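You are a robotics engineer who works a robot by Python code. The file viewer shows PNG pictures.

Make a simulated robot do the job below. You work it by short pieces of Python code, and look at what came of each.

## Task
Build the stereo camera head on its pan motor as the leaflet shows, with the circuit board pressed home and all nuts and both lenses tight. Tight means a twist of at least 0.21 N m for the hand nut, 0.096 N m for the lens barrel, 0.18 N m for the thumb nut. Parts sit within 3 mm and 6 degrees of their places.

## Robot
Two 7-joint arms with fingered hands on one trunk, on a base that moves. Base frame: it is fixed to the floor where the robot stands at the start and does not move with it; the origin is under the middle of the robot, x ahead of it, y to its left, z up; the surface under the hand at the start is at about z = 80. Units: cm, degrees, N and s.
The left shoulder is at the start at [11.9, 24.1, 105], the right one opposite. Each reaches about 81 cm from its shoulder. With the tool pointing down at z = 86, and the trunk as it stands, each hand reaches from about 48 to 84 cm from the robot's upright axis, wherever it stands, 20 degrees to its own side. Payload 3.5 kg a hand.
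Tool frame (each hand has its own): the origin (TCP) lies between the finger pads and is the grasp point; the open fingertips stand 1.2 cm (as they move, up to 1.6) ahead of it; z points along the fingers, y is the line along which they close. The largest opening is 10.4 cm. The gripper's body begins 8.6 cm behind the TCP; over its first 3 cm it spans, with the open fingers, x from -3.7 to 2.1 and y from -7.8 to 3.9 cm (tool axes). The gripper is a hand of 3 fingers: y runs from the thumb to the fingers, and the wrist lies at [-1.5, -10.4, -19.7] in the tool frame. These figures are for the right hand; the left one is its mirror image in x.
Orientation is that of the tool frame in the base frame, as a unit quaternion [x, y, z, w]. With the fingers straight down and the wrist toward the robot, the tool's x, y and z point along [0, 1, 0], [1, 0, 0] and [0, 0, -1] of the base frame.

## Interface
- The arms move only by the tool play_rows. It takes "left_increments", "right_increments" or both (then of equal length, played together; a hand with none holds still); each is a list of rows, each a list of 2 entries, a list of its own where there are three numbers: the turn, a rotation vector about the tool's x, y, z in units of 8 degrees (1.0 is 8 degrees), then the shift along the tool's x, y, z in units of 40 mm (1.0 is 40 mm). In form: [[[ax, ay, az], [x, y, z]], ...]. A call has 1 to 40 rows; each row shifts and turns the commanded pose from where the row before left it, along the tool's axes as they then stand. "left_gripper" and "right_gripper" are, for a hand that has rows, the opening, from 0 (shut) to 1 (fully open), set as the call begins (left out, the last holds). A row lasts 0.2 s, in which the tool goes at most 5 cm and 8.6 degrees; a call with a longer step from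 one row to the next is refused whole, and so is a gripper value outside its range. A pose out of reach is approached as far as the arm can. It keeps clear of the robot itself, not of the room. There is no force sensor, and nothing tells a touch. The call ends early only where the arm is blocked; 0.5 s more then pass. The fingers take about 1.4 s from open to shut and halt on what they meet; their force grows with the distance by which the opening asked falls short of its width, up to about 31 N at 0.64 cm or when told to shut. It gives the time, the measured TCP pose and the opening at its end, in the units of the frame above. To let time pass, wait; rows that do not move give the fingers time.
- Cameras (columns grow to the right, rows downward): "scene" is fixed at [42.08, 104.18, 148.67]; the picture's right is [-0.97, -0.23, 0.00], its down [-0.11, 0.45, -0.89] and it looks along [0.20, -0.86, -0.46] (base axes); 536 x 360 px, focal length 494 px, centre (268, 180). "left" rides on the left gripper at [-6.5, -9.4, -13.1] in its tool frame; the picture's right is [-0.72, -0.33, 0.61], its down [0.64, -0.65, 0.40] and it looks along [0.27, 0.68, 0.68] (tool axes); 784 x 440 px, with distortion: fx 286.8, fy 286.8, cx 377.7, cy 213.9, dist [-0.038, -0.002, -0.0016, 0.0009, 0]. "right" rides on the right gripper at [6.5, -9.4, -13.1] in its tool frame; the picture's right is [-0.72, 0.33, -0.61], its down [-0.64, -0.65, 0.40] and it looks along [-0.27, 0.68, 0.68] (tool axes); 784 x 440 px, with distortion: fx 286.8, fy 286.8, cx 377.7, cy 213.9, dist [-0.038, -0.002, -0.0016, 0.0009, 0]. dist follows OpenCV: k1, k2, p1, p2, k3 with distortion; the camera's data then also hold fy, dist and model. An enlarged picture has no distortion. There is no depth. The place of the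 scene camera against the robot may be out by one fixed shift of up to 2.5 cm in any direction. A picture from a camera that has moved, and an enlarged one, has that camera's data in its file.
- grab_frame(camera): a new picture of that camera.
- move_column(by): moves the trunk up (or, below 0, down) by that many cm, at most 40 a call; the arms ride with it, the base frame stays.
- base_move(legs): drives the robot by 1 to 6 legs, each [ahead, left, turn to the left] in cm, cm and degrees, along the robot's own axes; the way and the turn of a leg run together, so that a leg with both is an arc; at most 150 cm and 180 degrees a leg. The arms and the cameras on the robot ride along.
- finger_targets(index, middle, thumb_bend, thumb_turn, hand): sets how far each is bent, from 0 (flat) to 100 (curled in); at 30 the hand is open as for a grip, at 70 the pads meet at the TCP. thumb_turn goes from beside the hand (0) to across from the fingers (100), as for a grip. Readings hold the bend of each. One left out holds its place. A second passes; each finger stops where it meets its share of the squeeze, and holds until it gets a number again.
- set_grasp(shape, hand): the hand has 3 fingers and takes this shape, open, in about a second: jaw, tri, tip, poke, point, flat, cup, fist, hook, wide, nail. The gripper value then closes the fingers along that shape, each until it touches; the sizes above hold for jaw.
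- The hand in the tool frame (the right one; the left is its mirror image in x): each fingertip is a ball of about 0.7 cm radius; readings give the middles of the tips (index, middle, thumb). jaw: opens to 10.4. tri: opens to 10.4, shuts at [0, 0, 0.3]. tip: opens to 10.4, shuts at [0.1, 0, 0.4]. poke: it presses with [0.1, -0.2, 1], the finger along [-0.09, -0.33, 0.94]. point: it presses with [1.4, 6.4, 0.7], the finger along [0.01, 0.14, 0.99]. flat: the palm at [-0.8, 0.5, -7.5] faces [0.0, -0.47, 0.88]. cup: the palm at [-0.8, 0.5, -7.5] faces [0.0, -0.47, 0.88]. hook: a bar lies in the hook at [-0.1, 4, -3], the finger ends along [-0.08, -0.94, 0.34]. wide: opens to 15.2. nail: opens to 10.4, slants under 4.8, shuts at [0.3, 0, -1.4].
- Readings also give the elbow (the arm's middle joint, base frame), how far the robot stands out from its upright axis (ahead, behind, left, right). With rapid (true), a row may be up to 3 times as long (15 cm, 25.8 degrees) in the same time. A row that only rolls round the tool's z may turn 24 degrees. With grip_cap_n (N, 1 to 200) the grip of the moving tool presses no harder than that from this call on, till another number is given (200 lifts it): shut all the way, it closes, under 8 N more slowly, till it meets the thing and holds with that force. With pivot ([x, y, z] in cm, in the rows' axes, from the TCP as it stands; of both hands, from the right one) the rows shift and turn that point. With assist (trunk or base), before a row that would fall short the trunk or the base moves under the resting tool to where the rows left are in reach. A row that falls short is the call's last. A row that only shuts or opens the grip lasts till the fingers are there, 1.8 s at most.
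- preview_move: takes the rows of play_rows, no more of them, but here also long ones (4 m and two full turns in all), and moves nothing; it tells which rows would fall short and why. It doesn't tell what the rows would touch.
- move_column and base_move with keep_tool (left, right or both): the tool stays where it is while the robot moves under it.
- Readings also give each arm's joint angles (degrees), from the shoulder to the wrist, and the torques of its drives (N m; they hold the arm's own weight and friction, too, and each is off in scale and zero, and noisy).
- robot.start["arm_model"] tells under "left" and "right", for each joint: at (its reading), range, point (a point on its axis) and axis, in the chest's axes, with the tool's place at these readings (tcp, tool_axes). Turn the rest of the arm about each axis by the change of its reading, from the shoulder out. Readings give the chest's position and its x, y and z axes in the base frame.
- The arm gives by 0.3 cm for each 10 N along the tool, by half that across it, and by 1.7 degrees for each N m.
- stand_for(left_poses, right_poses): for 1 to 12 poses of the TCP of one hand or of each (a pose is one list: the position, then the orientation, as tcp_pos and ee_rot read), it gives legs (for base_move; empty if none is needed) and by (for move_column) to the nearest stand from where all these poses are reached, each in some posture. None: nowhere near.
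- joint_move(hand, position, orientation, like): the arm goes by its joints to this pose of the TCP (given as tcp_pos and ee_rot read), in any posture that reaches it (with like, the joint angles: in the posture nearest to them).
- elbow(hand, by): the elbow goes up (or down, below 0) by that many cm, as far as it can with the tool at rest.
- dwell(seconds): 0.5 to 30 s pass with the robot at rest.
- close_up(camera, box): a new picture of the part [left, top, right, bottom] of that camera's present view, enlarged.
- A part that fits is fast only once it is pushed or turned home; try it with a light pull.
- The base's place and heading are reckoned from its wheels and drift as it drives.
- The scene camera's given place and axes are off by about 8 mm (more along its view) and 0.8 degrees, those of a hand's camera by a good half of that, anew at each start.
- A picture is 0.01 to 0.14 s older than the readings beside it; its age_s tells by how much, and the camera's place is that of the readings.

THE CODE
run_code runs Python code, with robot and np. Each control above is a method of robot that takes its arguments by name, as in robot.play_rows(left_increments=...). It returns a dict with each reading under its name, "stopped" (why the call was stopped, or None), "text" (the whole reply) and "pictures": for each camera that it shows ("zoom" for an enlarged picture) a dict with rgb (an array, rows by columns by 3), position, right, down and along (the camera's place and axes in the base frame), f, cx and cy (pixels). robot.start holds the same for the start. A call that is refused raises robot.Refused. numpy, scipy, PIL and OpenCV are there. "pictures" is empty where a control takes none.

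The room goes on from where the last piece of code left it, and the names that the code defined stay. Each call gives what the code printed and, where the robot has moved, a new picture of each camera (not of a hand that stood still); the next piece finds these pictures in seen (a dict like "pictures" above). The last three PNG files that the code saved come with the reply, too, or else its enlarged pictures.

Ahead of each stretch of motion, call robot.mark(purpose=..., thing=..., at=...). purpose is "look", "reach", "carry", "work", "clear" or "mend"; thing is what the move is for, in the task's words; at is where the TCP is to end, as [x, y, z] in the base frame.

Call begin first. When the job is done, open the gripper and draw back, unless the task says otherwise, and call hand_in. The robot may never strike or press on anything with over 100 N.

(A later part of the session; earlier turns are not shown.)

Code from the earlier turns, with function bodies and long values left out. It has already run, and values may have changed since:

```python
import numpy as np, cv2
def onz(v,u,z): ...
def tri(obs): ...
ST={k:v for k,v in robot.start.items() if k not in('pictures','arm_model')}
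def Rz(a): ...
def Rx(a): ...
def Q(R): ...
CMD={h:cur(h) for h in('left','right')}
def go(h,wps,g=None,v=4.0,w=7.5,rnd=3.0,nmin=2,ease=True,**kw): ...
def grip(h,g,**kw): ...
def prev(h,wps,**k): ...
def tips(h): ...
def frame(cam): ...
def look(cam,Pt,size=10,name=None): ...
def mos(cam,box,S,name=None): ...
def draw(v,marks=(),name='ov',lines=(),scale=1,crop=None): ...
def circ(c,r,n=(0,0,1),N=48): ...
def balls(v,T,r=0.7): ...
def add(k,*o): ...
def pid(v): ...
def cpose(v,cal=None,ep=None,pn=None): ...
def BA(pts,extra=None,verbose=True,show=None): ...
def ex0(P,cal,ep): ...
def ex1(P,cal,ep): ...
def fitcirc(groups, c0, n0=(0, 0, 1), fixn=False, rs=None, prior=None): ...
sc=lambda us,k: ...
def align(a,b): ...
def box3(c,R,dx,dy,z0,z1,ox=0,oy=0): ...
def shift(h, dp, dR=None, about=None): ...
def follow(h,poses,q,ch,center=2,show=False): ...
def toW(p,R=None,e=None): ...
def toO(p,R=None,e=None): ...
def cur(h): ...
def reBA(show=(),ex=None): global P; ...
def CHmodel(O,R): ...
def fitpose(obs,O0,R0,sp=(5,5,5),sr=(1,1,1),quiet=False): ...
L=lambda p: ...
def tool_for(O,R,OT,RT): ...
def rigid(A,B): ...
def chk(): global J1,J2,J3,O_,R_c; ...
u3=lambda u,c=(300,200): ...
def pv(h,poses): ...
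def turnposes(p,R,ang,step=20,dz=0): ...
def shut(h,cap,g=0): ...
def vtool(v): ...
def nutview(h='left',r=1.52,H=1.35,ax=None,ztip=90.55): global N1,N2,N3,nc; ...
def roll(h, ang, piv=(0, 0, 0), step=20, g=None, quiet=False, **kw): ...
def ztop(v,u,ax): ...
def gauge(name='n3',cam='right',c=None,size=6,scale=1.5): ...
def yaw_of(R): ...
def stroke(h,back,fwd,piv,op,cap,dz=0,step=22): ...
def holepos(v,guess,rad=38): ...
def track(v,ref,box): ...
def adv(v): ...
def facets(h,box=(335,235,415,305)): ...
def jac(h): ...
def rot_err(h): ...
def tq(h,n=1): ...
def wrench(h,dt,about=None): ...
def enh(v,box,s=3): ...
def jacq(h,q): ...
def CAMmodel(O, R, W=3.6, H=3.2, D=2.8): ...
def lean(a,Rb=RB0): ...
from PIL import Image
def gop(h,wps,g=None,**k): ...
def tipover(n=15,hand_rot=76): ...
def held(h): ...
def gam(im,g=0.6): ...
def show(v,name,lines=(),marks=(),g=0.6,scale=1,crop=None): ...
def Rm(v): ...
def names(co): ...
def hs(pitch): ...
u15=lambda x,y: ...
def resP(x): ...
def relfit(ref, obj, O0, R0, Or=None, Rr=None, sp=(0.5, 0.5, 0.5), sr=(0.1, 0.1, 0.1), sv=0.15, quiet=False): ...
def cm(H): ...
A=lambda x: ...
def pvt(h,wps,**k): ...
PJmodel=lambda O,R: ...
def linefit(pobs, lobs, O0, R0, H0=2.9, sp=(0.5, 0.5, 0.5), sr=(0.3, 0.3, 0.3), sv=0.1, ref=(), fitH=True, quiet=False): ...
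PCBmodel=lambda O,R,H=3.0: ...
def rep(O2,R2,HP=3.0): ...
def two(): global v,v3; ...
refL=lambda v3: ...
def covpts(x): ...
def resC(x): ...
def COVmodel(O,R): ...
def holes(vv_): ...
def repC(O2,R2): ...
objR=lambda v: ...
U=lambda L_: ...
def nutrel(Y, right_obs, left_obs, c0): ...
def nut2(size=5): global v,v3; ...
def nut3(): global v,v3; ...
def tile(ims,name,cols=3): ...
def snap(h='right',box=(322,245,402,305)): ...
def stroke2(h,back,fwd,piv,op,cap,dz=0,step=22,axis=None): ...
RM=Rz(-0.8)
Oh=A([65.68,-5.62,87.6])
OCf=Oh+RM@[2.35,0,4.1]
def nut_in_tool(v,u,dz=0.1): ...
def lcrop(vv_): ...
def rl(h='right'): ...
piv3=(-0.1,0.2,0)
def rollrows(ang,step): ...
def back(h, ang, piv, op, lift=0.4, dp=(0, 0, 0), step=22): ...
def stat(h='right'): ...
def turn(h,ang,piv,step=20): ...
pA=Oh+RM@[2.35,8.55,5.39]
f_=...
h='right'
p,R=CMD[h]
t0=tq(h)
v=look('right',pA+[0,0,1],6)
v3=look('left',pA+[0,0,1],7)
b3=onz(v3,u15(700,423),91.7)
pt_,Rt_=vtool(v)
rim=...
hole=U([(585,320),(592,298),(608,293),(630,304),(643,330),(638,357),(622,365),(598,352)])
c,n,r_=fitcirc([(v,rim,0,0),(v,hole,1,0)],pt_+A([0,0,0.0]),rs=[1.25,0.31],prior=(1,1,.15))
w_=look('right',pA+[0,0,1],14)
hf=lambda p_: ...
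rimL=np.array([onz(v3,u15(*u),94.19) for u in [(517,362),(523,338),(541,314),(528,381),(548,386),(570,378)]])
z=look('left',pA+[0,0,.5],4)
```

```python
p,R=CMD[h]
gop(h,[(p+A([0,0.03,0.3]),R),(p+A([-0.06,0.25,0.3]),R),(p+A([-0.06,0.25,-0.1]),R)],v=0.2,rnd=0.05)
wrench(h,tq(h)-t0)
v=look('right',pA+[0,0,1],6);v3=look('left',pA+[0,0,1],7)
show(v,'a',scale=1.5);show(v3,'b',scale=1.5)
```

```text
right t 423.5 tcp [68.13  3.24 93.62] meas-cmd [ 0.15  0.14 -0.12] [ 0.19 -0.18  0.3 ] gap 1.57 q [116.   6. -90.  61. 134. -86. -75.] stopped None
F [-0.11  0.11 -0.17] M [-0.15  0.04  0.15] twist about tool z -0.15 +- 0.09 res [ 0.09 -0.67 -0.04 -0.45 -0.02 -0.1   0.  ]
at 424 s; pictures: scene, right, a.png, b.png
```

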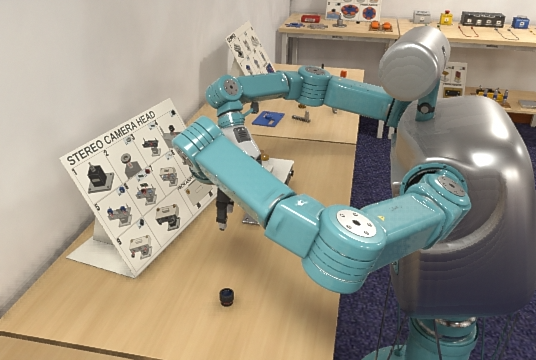

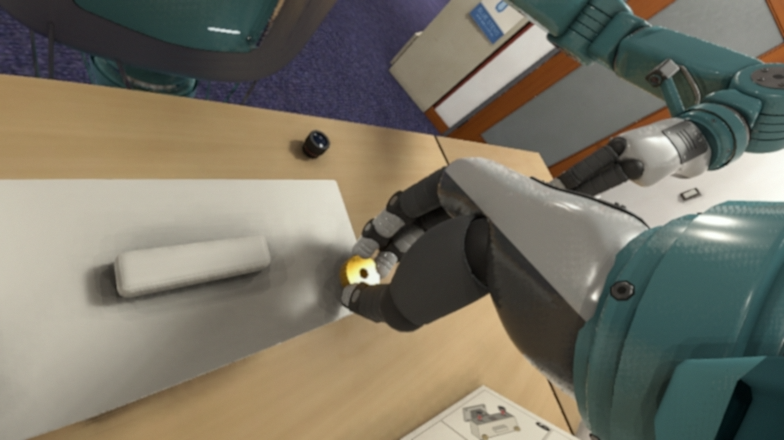

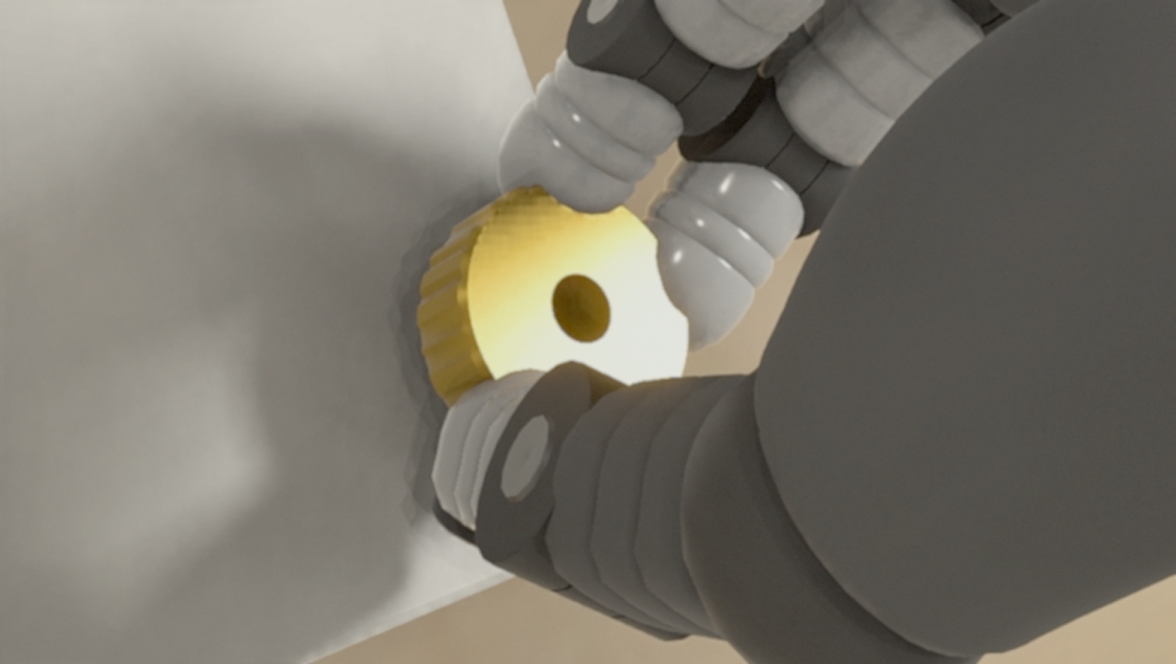

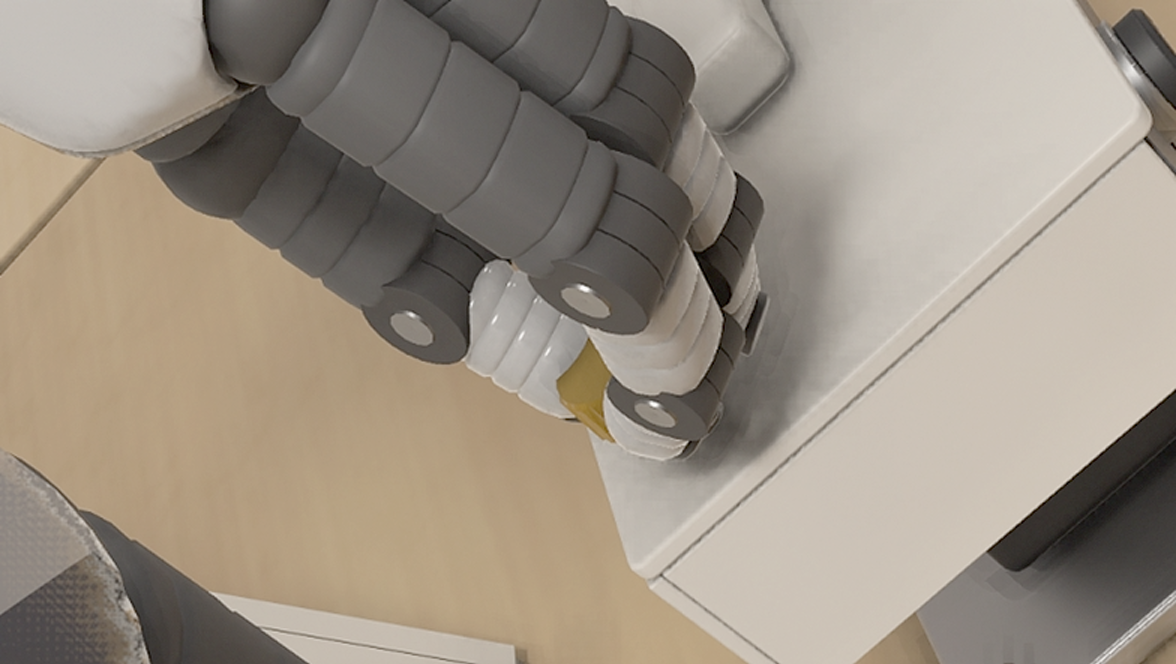

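```python
pN=pA.copy()
robot.mark(purpose='work',thing='thumb nut',at=[68.13,3.2,93.3])
p,R=CMD[h]
gop(h,[(p+A([0,0,-0.38]),R)],v=0.2)
wrench(h,tq(h)-t0)
print(nut_in_tool(look('right',pA,6),u15(582,308),0.2))
for a in (230,250,270):
    print(a,robot.preview_move(right_increments=rollrows(a,20),pivot=[piv3[0],piv3[1],0])['text'].split('\n')[0][:200])
s0=snap();Image.fromarray(s0).save('s.png')
```

```text
right t 424.3 tcp [68.14  3.27 93.41] meas-cmd [0.16 0.17 0.05] [ 0.19 -0.18  0.3 ] gap 1.41 q [117.   6. -92.  61. 135. -85. -76.] stopped None
F [-1.76 -0.64 -2.8 ] M [-0.11  0.12  0.17] twist about tool z -0.17 +- 0.09 res [-0.09 -0.74  0.01 -0.67  0.01 -0.13  0.  ]
[ 0.38 -0.39  0.2 ]
230 right hand would fall short: row 13 (row 13: joint 2, 6 at its end (1 is at the shoulder); short by 0.2 cm and 5.0 degrees; no clear posture reaches the last pose from here; it does with the base 10.0
250 right hand would fall short: row 13, 14 (row 13: joint 2, 6 at its end (1 is at the shoulder); short by 0.2 cm and 16.0 degrees; no clear posture reaches the last pose from here; it does with the base
270 right hand would fall short: row 13, 14, 15 (row 13: joint 2, 6 at its end (1 is at the shoulder); short by 0.2 cm and 16.0 degrees; no clear posture reaches the last pose from here; it does with the
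at 424 s; pictures: scene, s.png
```

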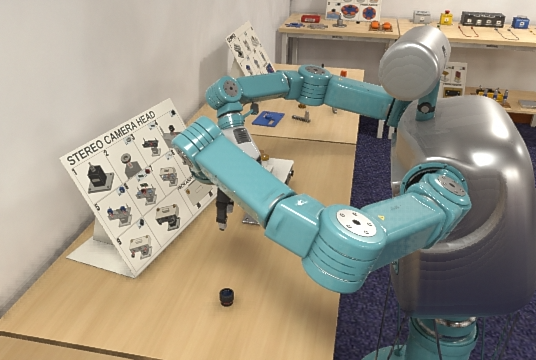

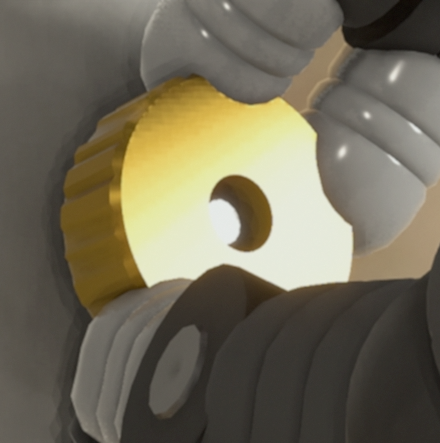

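```python
for a in (220,215,210,200):
    t=robot.preview_move(right_increments=rollrows(a,20),pivot=[piv3[0],piv3[1],0])['text'].split('\n')[0][:200]
    if 'every row is in reach' in t: break
print(a,t)
turn(h,a,piv3,20)
print(cur(h)[0],ST['right_joint angles'])
s1=snap();tile([s0,s1],'s',2)
```

```text
220 every row is in reach
t 427.3 gap 1.57 [[0.91, 1.52, 0.32], [-0.85, 1.44, 0.33], [0.12, -1.4, 0.26]] lag 0.16 [-0.09  0.17  0.05] tq [-3.13 -0.99  1.98  0.35]
[67.94  3.35 93.31] [130.9, -22.1, -112.4, 50.4, 112.0, -115.9, 152.4]
at 427 s; pictures: scene, right, s.png
```

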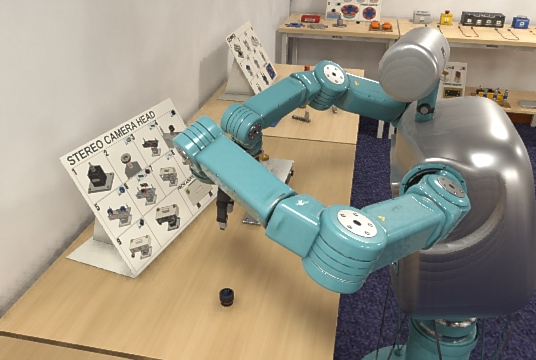

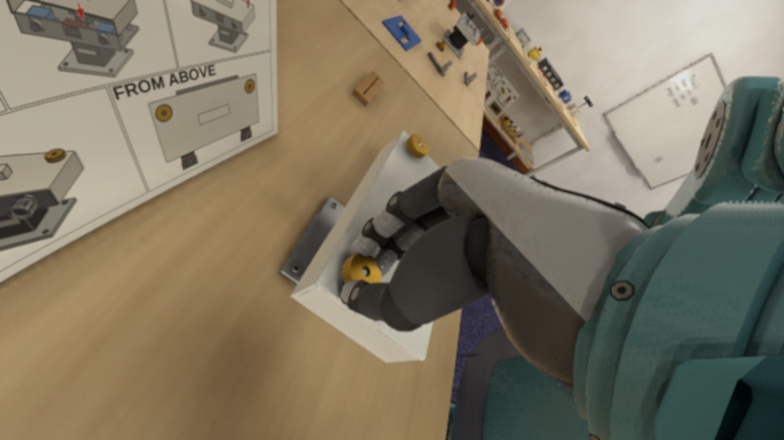

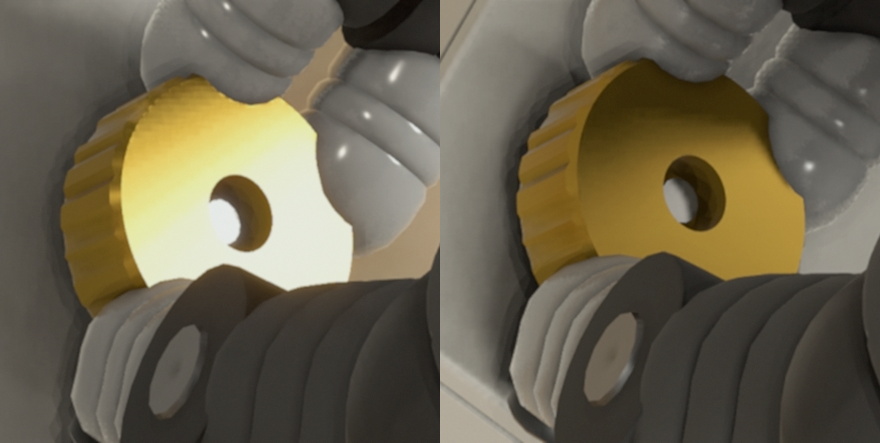

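```python
ss=[s1]
def nstroke(ang,dp,cap=12,parts=None):
    back(h,ang,piv3,3.3,lift=0,dp=dp)
    grip(h,0,grip_cap_n=cap,quiet=True)
    if ST[h+'_finger_gap']>2.3: grip(h,0,grip_cap_n=cap,quiet=True)
    stat(h)
    t=robot.preview_move(right_increments=rollrows(ang,20),pivot=[piv3[0],piv3[1],0])['text'].split('\n')[0][:200]
    assert 'every row is in reach' in t,t
    for a in (parts or [ang]): turn(h,a,piv3,20)
    print(cur(h)[0]);ss.append(snap())
for i in range(3):
    nstroke(220,(0,0,-0.05))
tile(ss,'s',4)
```

```text
t 432.8 gap 1.97 [[0.9, 1.53, 0.43], [-0.97, 1.51, 0.38], [0.02, -1.88, 0.32]] lag 0.06 [-0.05  0.04  0.19] tq [ 0.85  0.61 -0.01  0.09]
t 435.7 gap 1.79 [[0.88, 1.22, 0.38], [-0.94, 1.55, 0.43], [0.08, -1.54, 0.24]] lag 0.28 [0.2  0.06 0.14] tq [-1.95  0.34  1.16  0.13]
[68.23  3.46 93.17]
t 441.5 gap 2.0 [[0.82, 1.64, 0.36], [-0.93, 1.54, 0.32], [0.08, -1.87, 0.2]] lag -0.19 [-0.05  0.09  0.1 ] tq [0.8  0.65 0.05 0.15]
t 444.4 gap 1.85 [[0.89, 1.76, 0.37], [-0.99, 1.59, 0.49], [0.2, -1.53, 0.19]] lag -0.06 [0.06 0.05 0.09] tq [-2.84 -0.74  1.44  0.33]
[68.09  3.47 93.17]
t 450.0 gap 1.84 [[0.93, 1.64, 0.42], [-0.91, 1.2, 0.5], [-0.01, -2.18, 0.22]] lag -0.19 [-0.21  0.17  0.06] tq [ 0.55  0.29 -0.09  0.09]
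t 453.0 gap 1.7 [[0.87, 1.52, 0.54], [-0.91, 1.47, 0.36], [-0.02, -1.72, 0.19]] lag -0.29 [-0.02  0.07 -0.01] tq [-3.45 -1.    1.72  0.29]
[68.01  3.45 93.22]
at 453 s; pictures: scene, s.png
```

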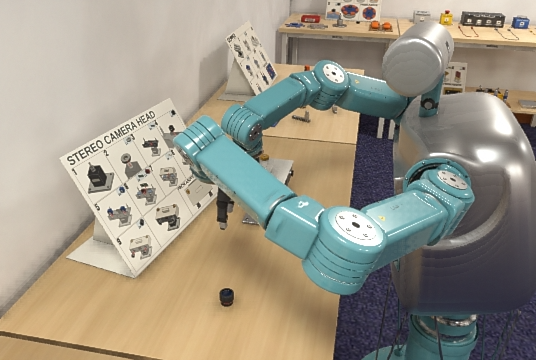

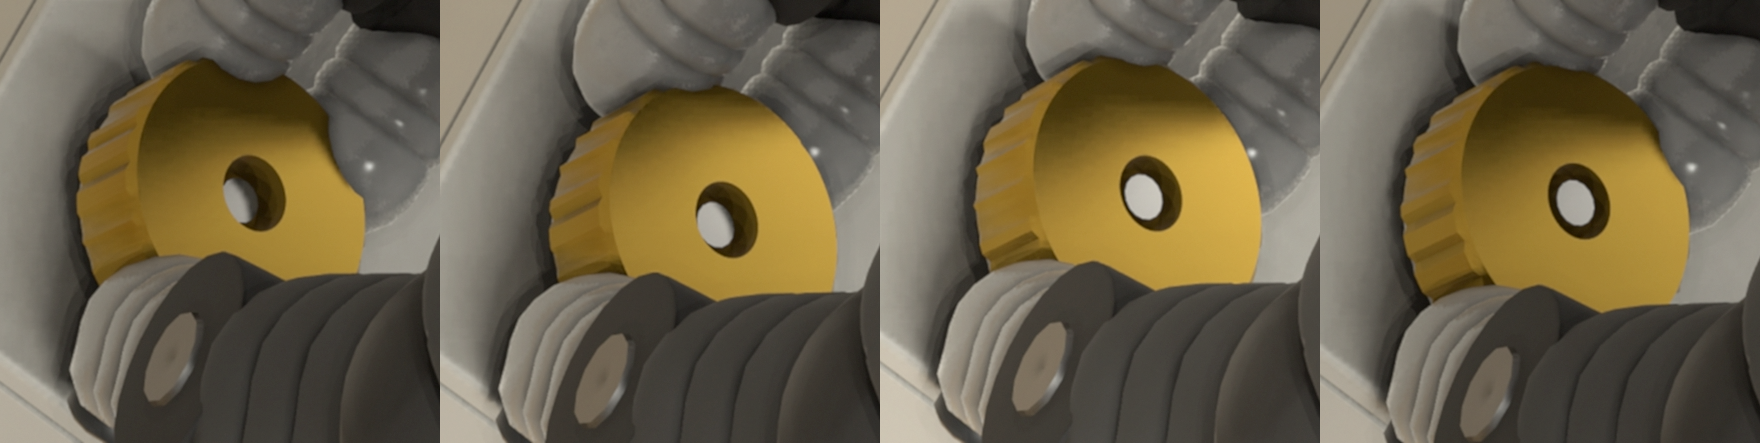

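```python
ss=ss[-1:]
nstroke(220,(0,0,-0.03),cap=14)
nstroke(220,(0,0,0),cap=16)
tile(ss,'s',3)
```

```text
t 458.6 gap 1.56 [[0.91, 1.57, 0.4], [-0.91, 1.5, 0.42], [-0.11, -1.76, 0.31]] lag -0.30 [-0.19  0.07 -0.09] tq [0.97 0.66 0.1  0.2 ]
t 461.7 gap 1.74 [[0.86, 1.67, 0.44], [-0.89, 1.64, 0.46], [0.1, -1.44, 0.26]] lag -0.29 [-0.02  0.09  0.1 ] tq [-3.3  -1.28  1.25  0.35]
[68.01  3.43 93.08]
t 467.3 gap 1.78 [[0.94, 1.42, 0.32], [-1.0, 1.42, 0.33], [-0.01, -1.91, 0.3]] lag 0.06 [-0.17  0.08  0.02] tq [1.1  0.58 0.45 0.1 ]
t 470.5 gap 1.7 [[0.78, 1.33, 0.42], [-1.0, 1.72, 0.46], [0.04, -1.46, 0.18]] lag -0.06 [ 0.19  0.16 -0.07] tq [-2.2  -0.02  1.07  0.1 ]
[68.22  3.36 93.25]
at 470 s; pictures: scene, right, s.png
```

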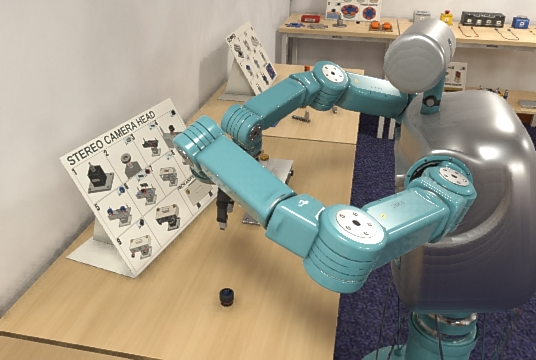

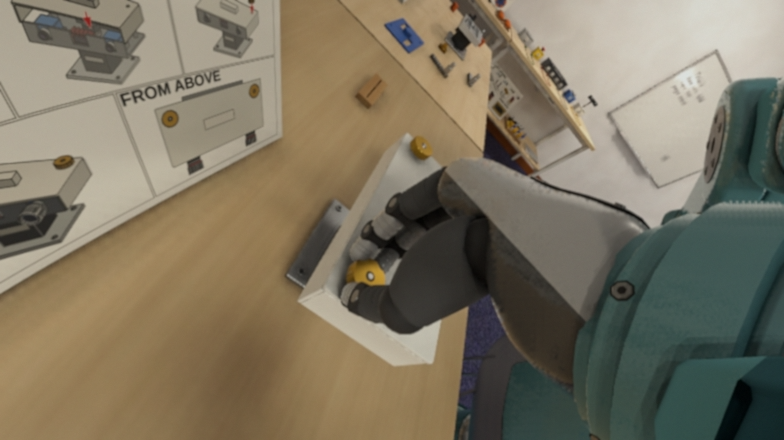

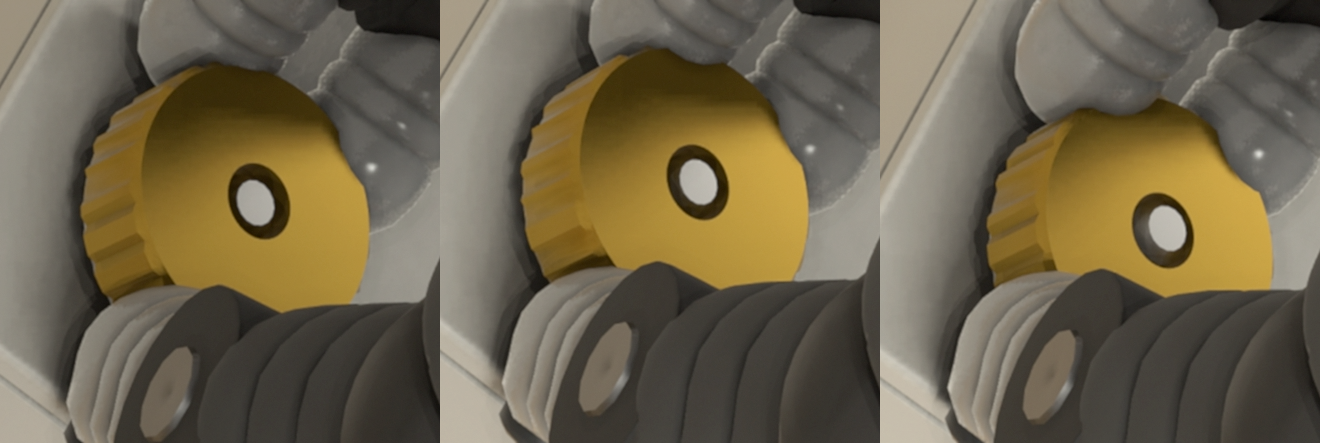

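```python
ss=ss[-1:]
back(h,220,piv3,3.3,lift=0,dp=(0,0,0))
grip(h,0,grip_cap_n=24,quiet=True)
if ST[h+'_finger_gap']>2.3: grip(h,0,grip_cap_n=24,quiet=True)
stat(h);ss.append(snap());tot=0
for a in (110,45,45):
    turn(h,a,piv3,20);tot+=a;ss.append(snap())
    if rl(h)[0]<-0.7 or ST[h+'_fingertips'][2][0]<-0.25: break
print(tot,cur(h)[0]);tile(ss,'s',3)
```

```text
t 476.1 gap 1.9 [[0.9, 1.59, 0.42], [-0.96, 1.33, 0.39], [-0.05, -1.67, 0.25]] lag -0.08 [-0.29  0.14 -0.04] tq [1.25 0.63 0.17 0.1 ]
t 478.1 gap 1.42 [[1.05, 1.37, 0.38], [-0.96, 1.33, 0.39], [-0.2, -1.59, 0.21]] lag 0.10 [-0.2   0.2   0.05] tq [-0.09  0.06  1.84  0.36]
t 479.3 gap 1.4 [[1.05, 1.37, 0.38], [-0.86, 1.34, 0.4], [-0.02, -1.67, 0.3]] lag -0.20 [-0.19  0.23  0.07] tq [-2.1  -1.41  1.84  0.52]
t 480.6 gap 1.33 [[0.92, 1.37, 0.35], [-0.86, 1.34, 0.4], [0.3, -1.08, 0.09]] lag 0.01 [-0.01  0.04  0.12] tq [-1.96 -1.02  0.67  0.3 ]
200 [67.96  3.5  93.06]
at 481 s; pictures: scene, right, s.png
```

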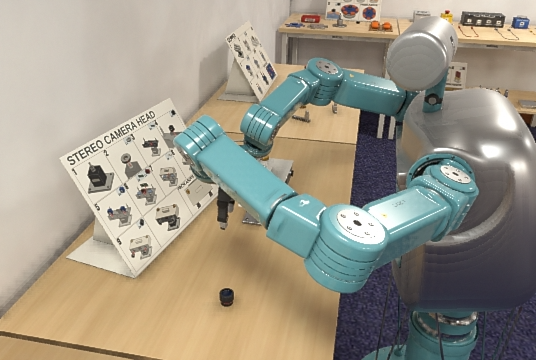

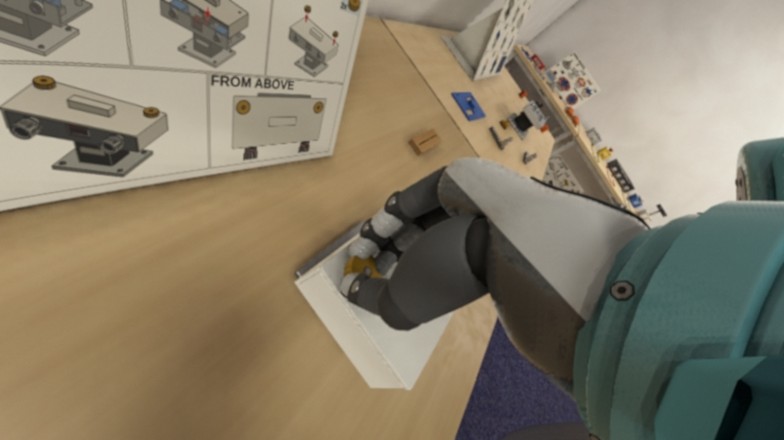

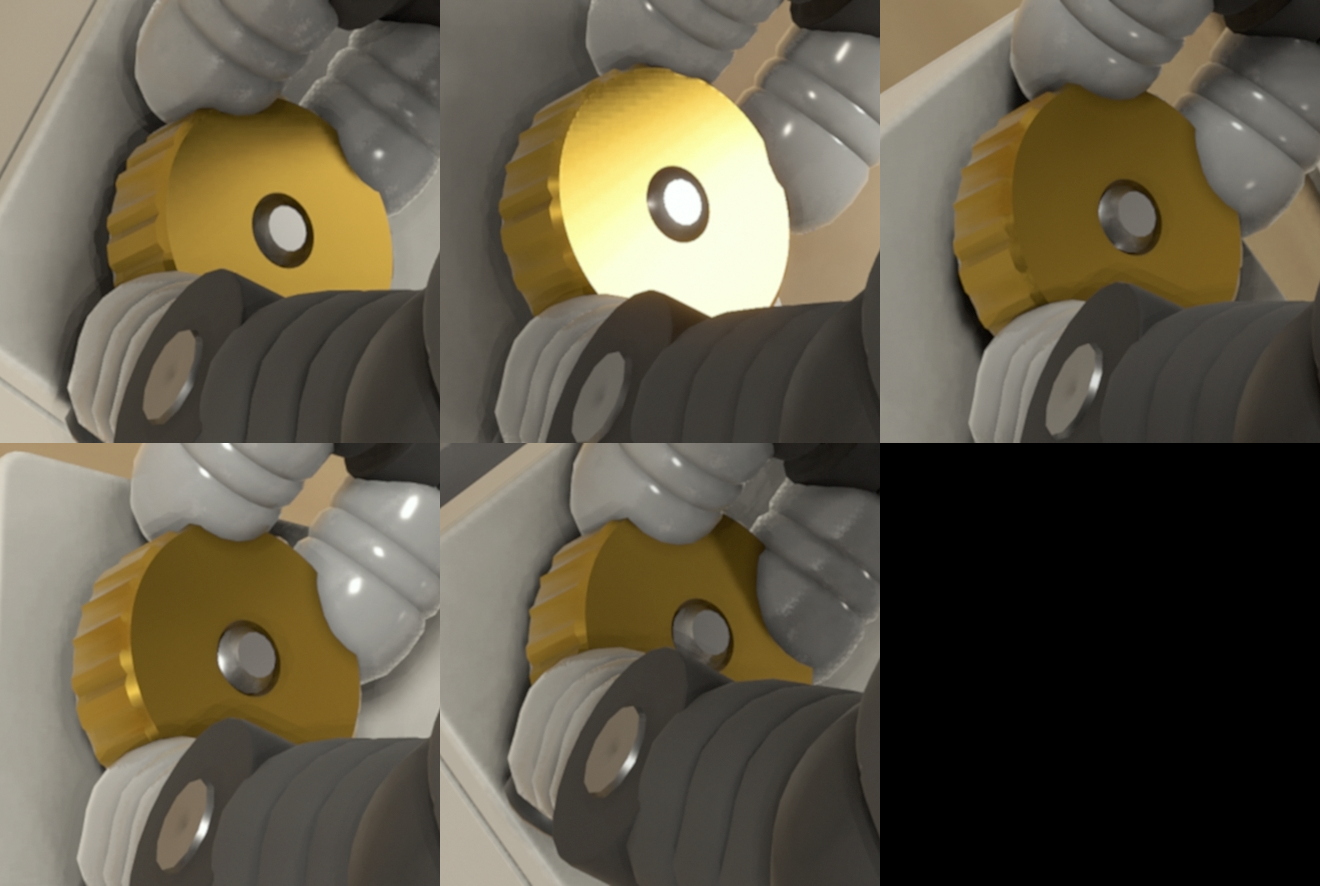

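```python
ss=[]
back(h,70,piv3,3.3,lift=0,dp=(0,-0.05,-0.1))
tb=tq(h);ss.append(snap())
grip(h,0,grip_cap_n=24,quiet=True)
if ST[h+'_finger_gap']>2.3: grip(h,0,grip_cap_n=24,quiet=True)
stat(h);ss.append(snap());tg=tq(h)
turn(h,25,piv3,10);ss.append(snap());t1=tq(h)
wrench(h,t1-tg,about=pN)
print(cur(h)[0]);tile(ss,'s',3)
```

```text
t 485.0 gap 1.64 [[0.98, 1.07, 0.35], [-0.95, 1.68, 0.41], [0.08, -1.56, 0.16]] lag -0.11 [0.33 0.18 0.14] tq [-0.93 -0.46 -0.59  0.05]
t 486.2 gap 1.37 [[0.79, 0.94, 0.27], [-1.02, 1.77, 0.47], [-0.09, -1.28, 0.15]] lag -0.45 [ 0.55 -0.08 -0.04] tq [-0.03  0.97 -1.95 -0.08]
F [-5.77 -6.51  0.58] M [ 0.12  0.12 -0.13] twist about tool z 0.13 +- 0.09 res [ 0.    0.45  0.12 -0.03  0.07  0.07 -0.  ]
[67.95  3.97 93.12]
at 486 s; pictures: scene, right, s.png
```

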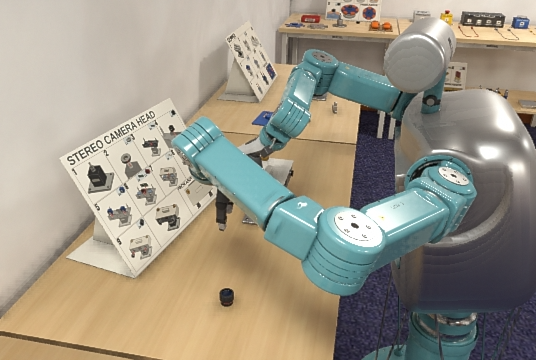

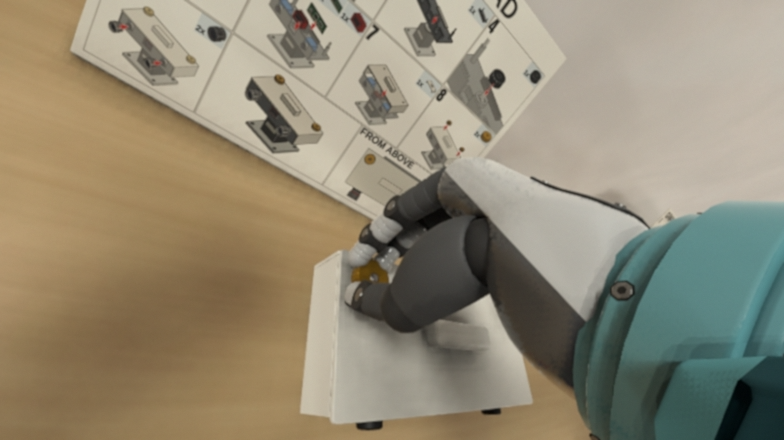

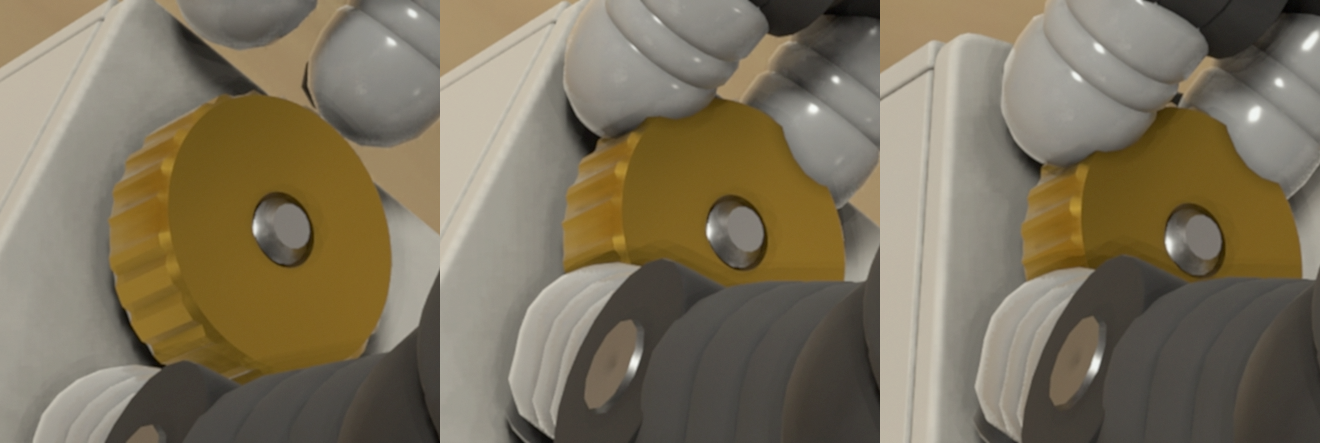

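```python
grip(h,3.3);wrench(h,t1-tq(h),about=pN)
v=look('right',pA,6);v3=look('left',pA+[0,0,0.5],7)
show(v,'a',scale=1.5);show(v3,'b',scale=1.5);print(CMD[h][0],yaw_of(CMD[h][1]),ST['right_fingertips'])
```

```text
right t 487.7 tcp [67.82  3.7  93.1 ] meas-cmd [0.03 0.26 0.02] [ 0.28 -0.23  0.04] gap 3.55 q [ 122.   -0.  -96.   94.   73. -100.  116.] stopped None
F [-5.72 -8.68 -0.4 ] M [ 0.11  0.11 -0.11] twist about tool z 0.11 +- 0.09 res [-0.26  0.44  0.31 -0.03  0.03  0.03 -0.  ]
[67.79  3.44 93.08] -25.0 [[0.9, 2.32, 0.36], [-0.94, 2.36, 0.44], [0.05, -2.38, 0.26]]
at 488 s; pictures: scene, right, a.png, b.png
```

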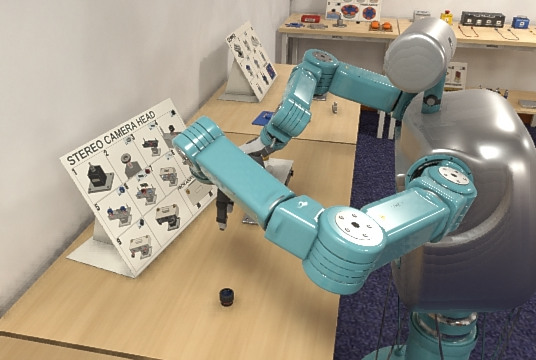

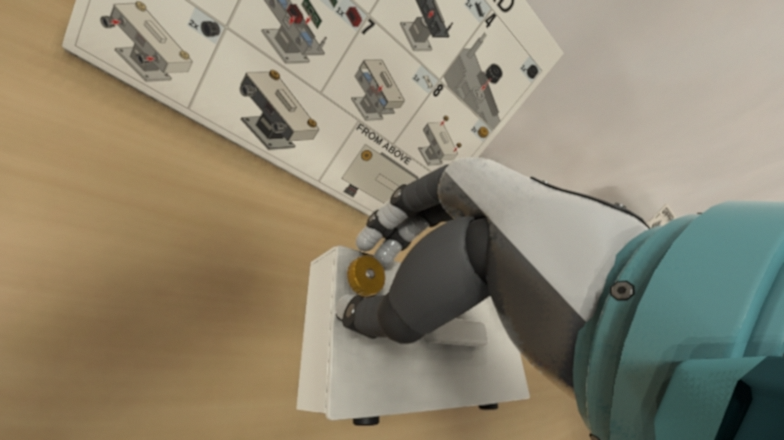

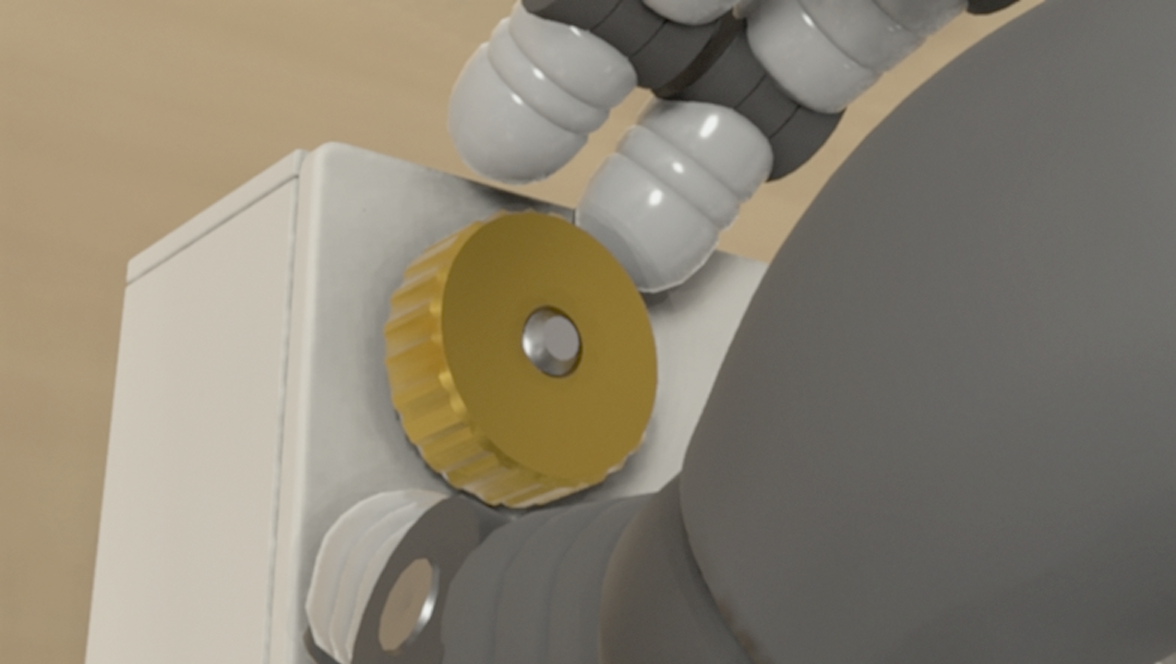

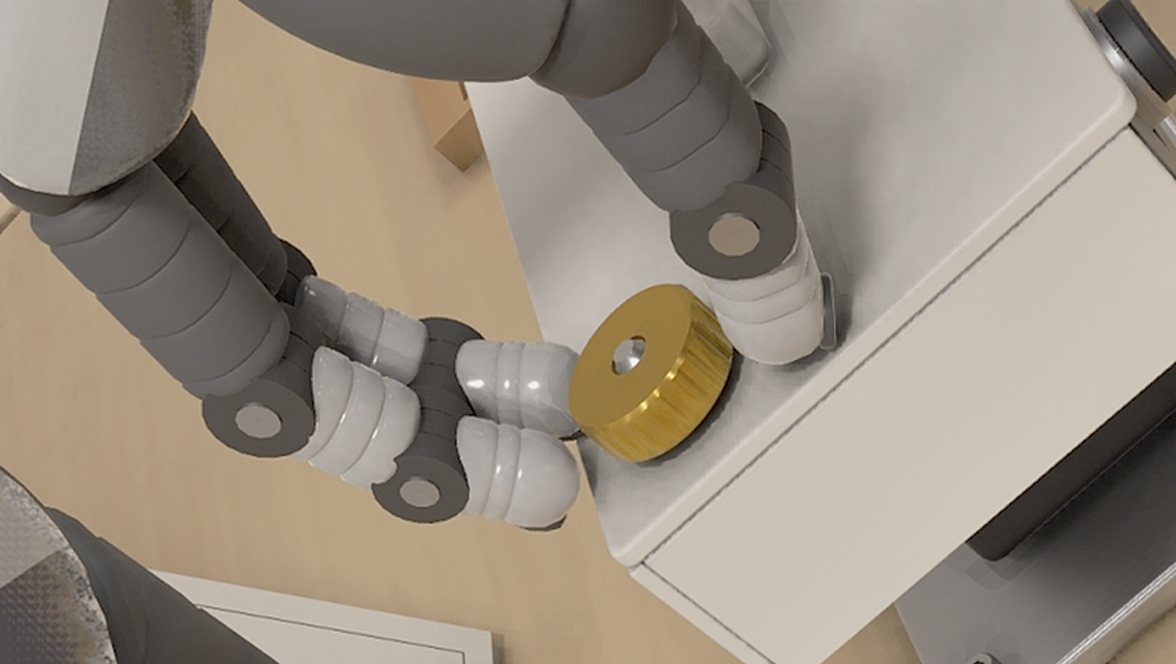

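```python
pt_,Rt_=vtool(v)
c_,e_=tri([(v,u15(551,342)),(v3,u15(629,355))]);print('nut top',c_,e_,'tool',pt_,Rt_.T@(c_-pt_))
for dz in (0,0.1,0.2,0.3,0.4): print(dz,nut_in_tool(v,u15(551,342),dz))
# joint caps seen by both cameras
for nm,a,b in [('thumb cap',(408,603),(734,234))]:
    print(nm,tri([(v,u15(*a)),(v3,u15(*b))]))
rim=U([(441,320),(447,270),(470,228),(520,211),(575,228),(625,280),(650,330),(657,385),(645,435),(612,472),(565,479),(510,460),(470,415),(449,365)])
c,n,r_=fitcirc([(v,rim,0,0)],c_,rs=[1.25],fixn=True)
print(Rt_.T@(c-pt_))
tp=np.array(ST['right_fingertips'])@Rt_.T+pt_
show(v3,'b',scale=1.5,marks=list(tp)+[c_],lines=[circ(t_,.7,v3['along']) for t_ in tp])
```

```text
nut top [67.87  3.43 93.13] [0.0065337427352669475, 0.006533742735274596] tool [67.85  3.71 93.02] [-0.24  0.13 -0.12]
0 [-0.3   0.22 -0.  ]
0.1 [-0.35  0.29  0.1 ]
0.2 [-0.4   0.36  0.2 ]
0.3 [-0.45  0.43  0.3 ]
0.4 [-0.5  0.5  0.4]
thumb cap (array([64.99,  5.95, 94.82]), [0.02305305348716062, 0.023053053487144773])
c [67.97  3.25 92.91] n [ 0. -0.  1.] tilt 0.0 r [1.23] rms 0.02
[-0.37  0.3   0.11]
at 488 s; pictures: b.png
```

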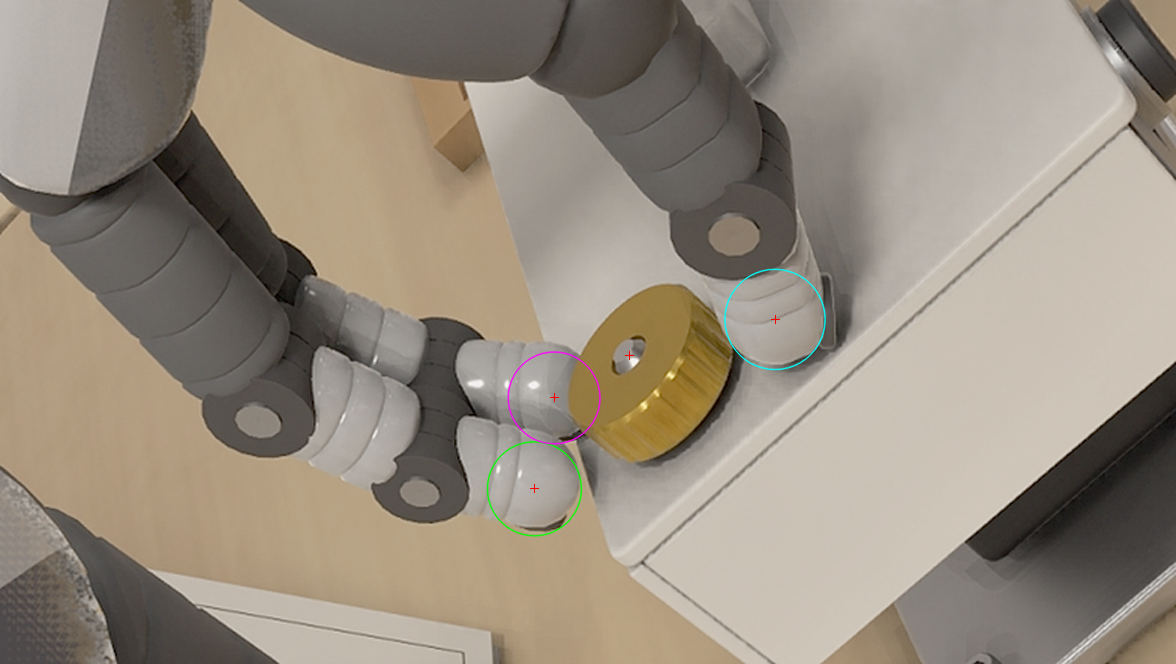

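```python
ss=[]
p,R=CMD[h]
gop(h,[(p+R@A([-0.35,0.22,0.08]),R@Rz(-12))])
ss.append(snap());tb=tq(h)
grip(h,0,grip_cap_n=24,quiet=True)
if ST[h+'_finger_gap']>2.3: grip(h,0,grip_cap_n=24,quiet=True)
stat(h);ss.append(snap());tg=tq(h)
turn(h,28,(0,0.05,0),10);ss.append(snap());t1=tq(h)
wrench(h,t1-tg,about=cur(h)[0])
print(cur(h)[0]);tile(ss,'s',3)
```

```text
right t 488.7 tcp [67.79  3.32 93.05] meas-cmd [-0.05  0.29  0.05] [ 0.46 -0.22  0.13] gap 3.42 q [122.   5. -95. 100.  70. -94. 107.] stopped None
t 490.3 gap 1.79 [[0.91, 1.54, 0.36], [-0.88, 1.35, 0.29], [-0.03, -1.32, 0.17]] lag 0.12 [0.19 0.04 0.03] tq [-1.31 -1.05  0.38  0.27]
t 491.7 gap 0.82 [[1.15, 1.55, 0.56], [-1.08, 1.06, 0.46], [-0.83, 0.04, -0.29]] lag -0.24 [-0.12 -0.45 -0.41] tq [-2.21 -1.74  0.61  0.38]
F [ 5.5  -0.98 -4.14] M [ 0.03 -0.01  0.04] twist about tool z -0.04 +- 0.09 res [ 0.45  0.08 -0.33  0.08  0.06  0.07  0.  ]
[67.43  3.26 93.41]
at 492 s; pictures: scene, right, s.png
```

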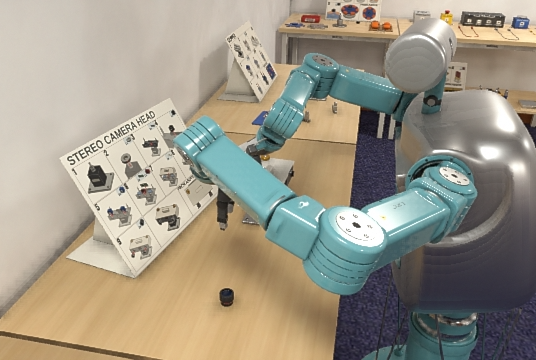

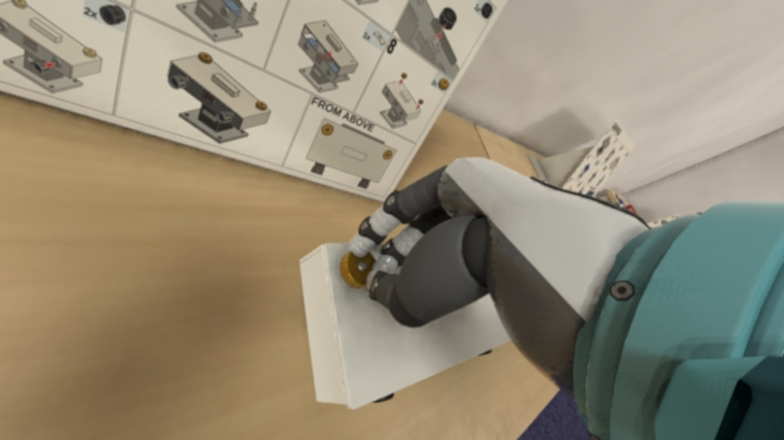

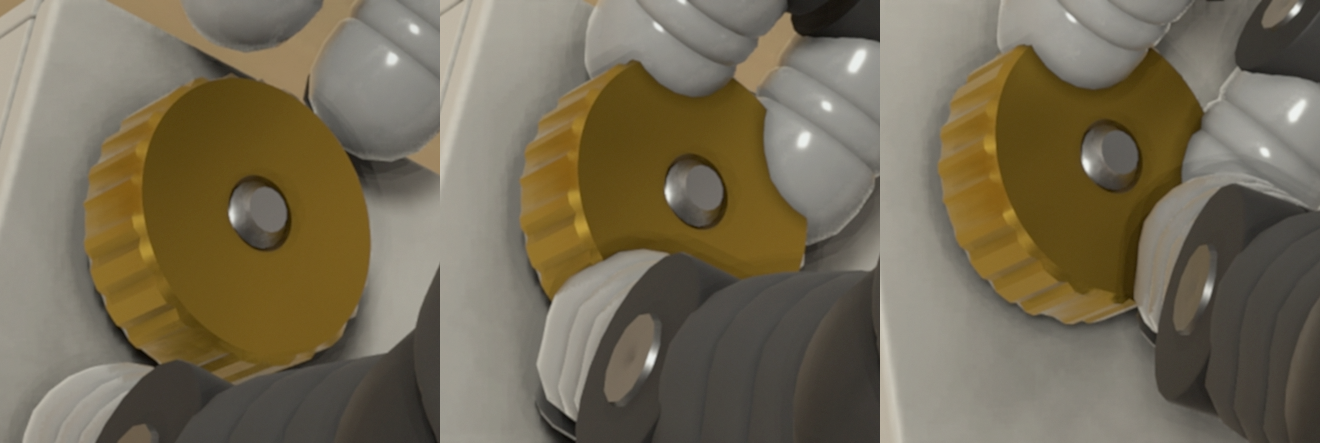

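```python
robot.mark(purpose='mend',thing='thumb nut',at=[67.85,3.3,92.8])
grip(h,3.1);tb=tq(h)
p,R=CMD[h]
gop(h,[(p+A([0,0,-0.27]),R@Rx(-3))],v=0.3)
wrench(h,tq(h)-tb)
v=look('right',pA,6);v3=look('left',pA+[0,0,0.5],7)
show(v,'a',scale=1.5);show(v3,'b',scale=1.5);print(CMD[h][0],yaw_of(CMD[h][1]),ST['right_fingertips'])
```

```text
right t 493.2 tcp [67.88  3.41 92.89] meas-cmd [ 0.03  0.36 -0.11] [ 0.39 -0.58  0.39] gap 2.84 q [ 121.   -5.  -96.   86.   77. -107.  127.] stopped None
right t 494.1 tcp [67.99  3.18 93.19] meas-cmd [0.14 0.13 0.46] [ 0.71  0.05 -0.26] gap 3.4 q [ 122.   -6.  -97.   86.   76. -108.  128.] stopped None
F [ -0.23   2.19 -10.61] M [0.06 0.08 0.07] twist about tool z -0.07 +- 0.09 res [ 0.19  0.21 -0.06 -0.03  0.06  0.06 -0.  ]
[67.85  3.05 92.73] -40.99999999999992 [[0.92, 2.35, 0.39], [-0.8, 2.26, 0.41], [-0.07, -2.46, 0.24]]
at 494 s; pictures: scene, right, a.png, b.png
```

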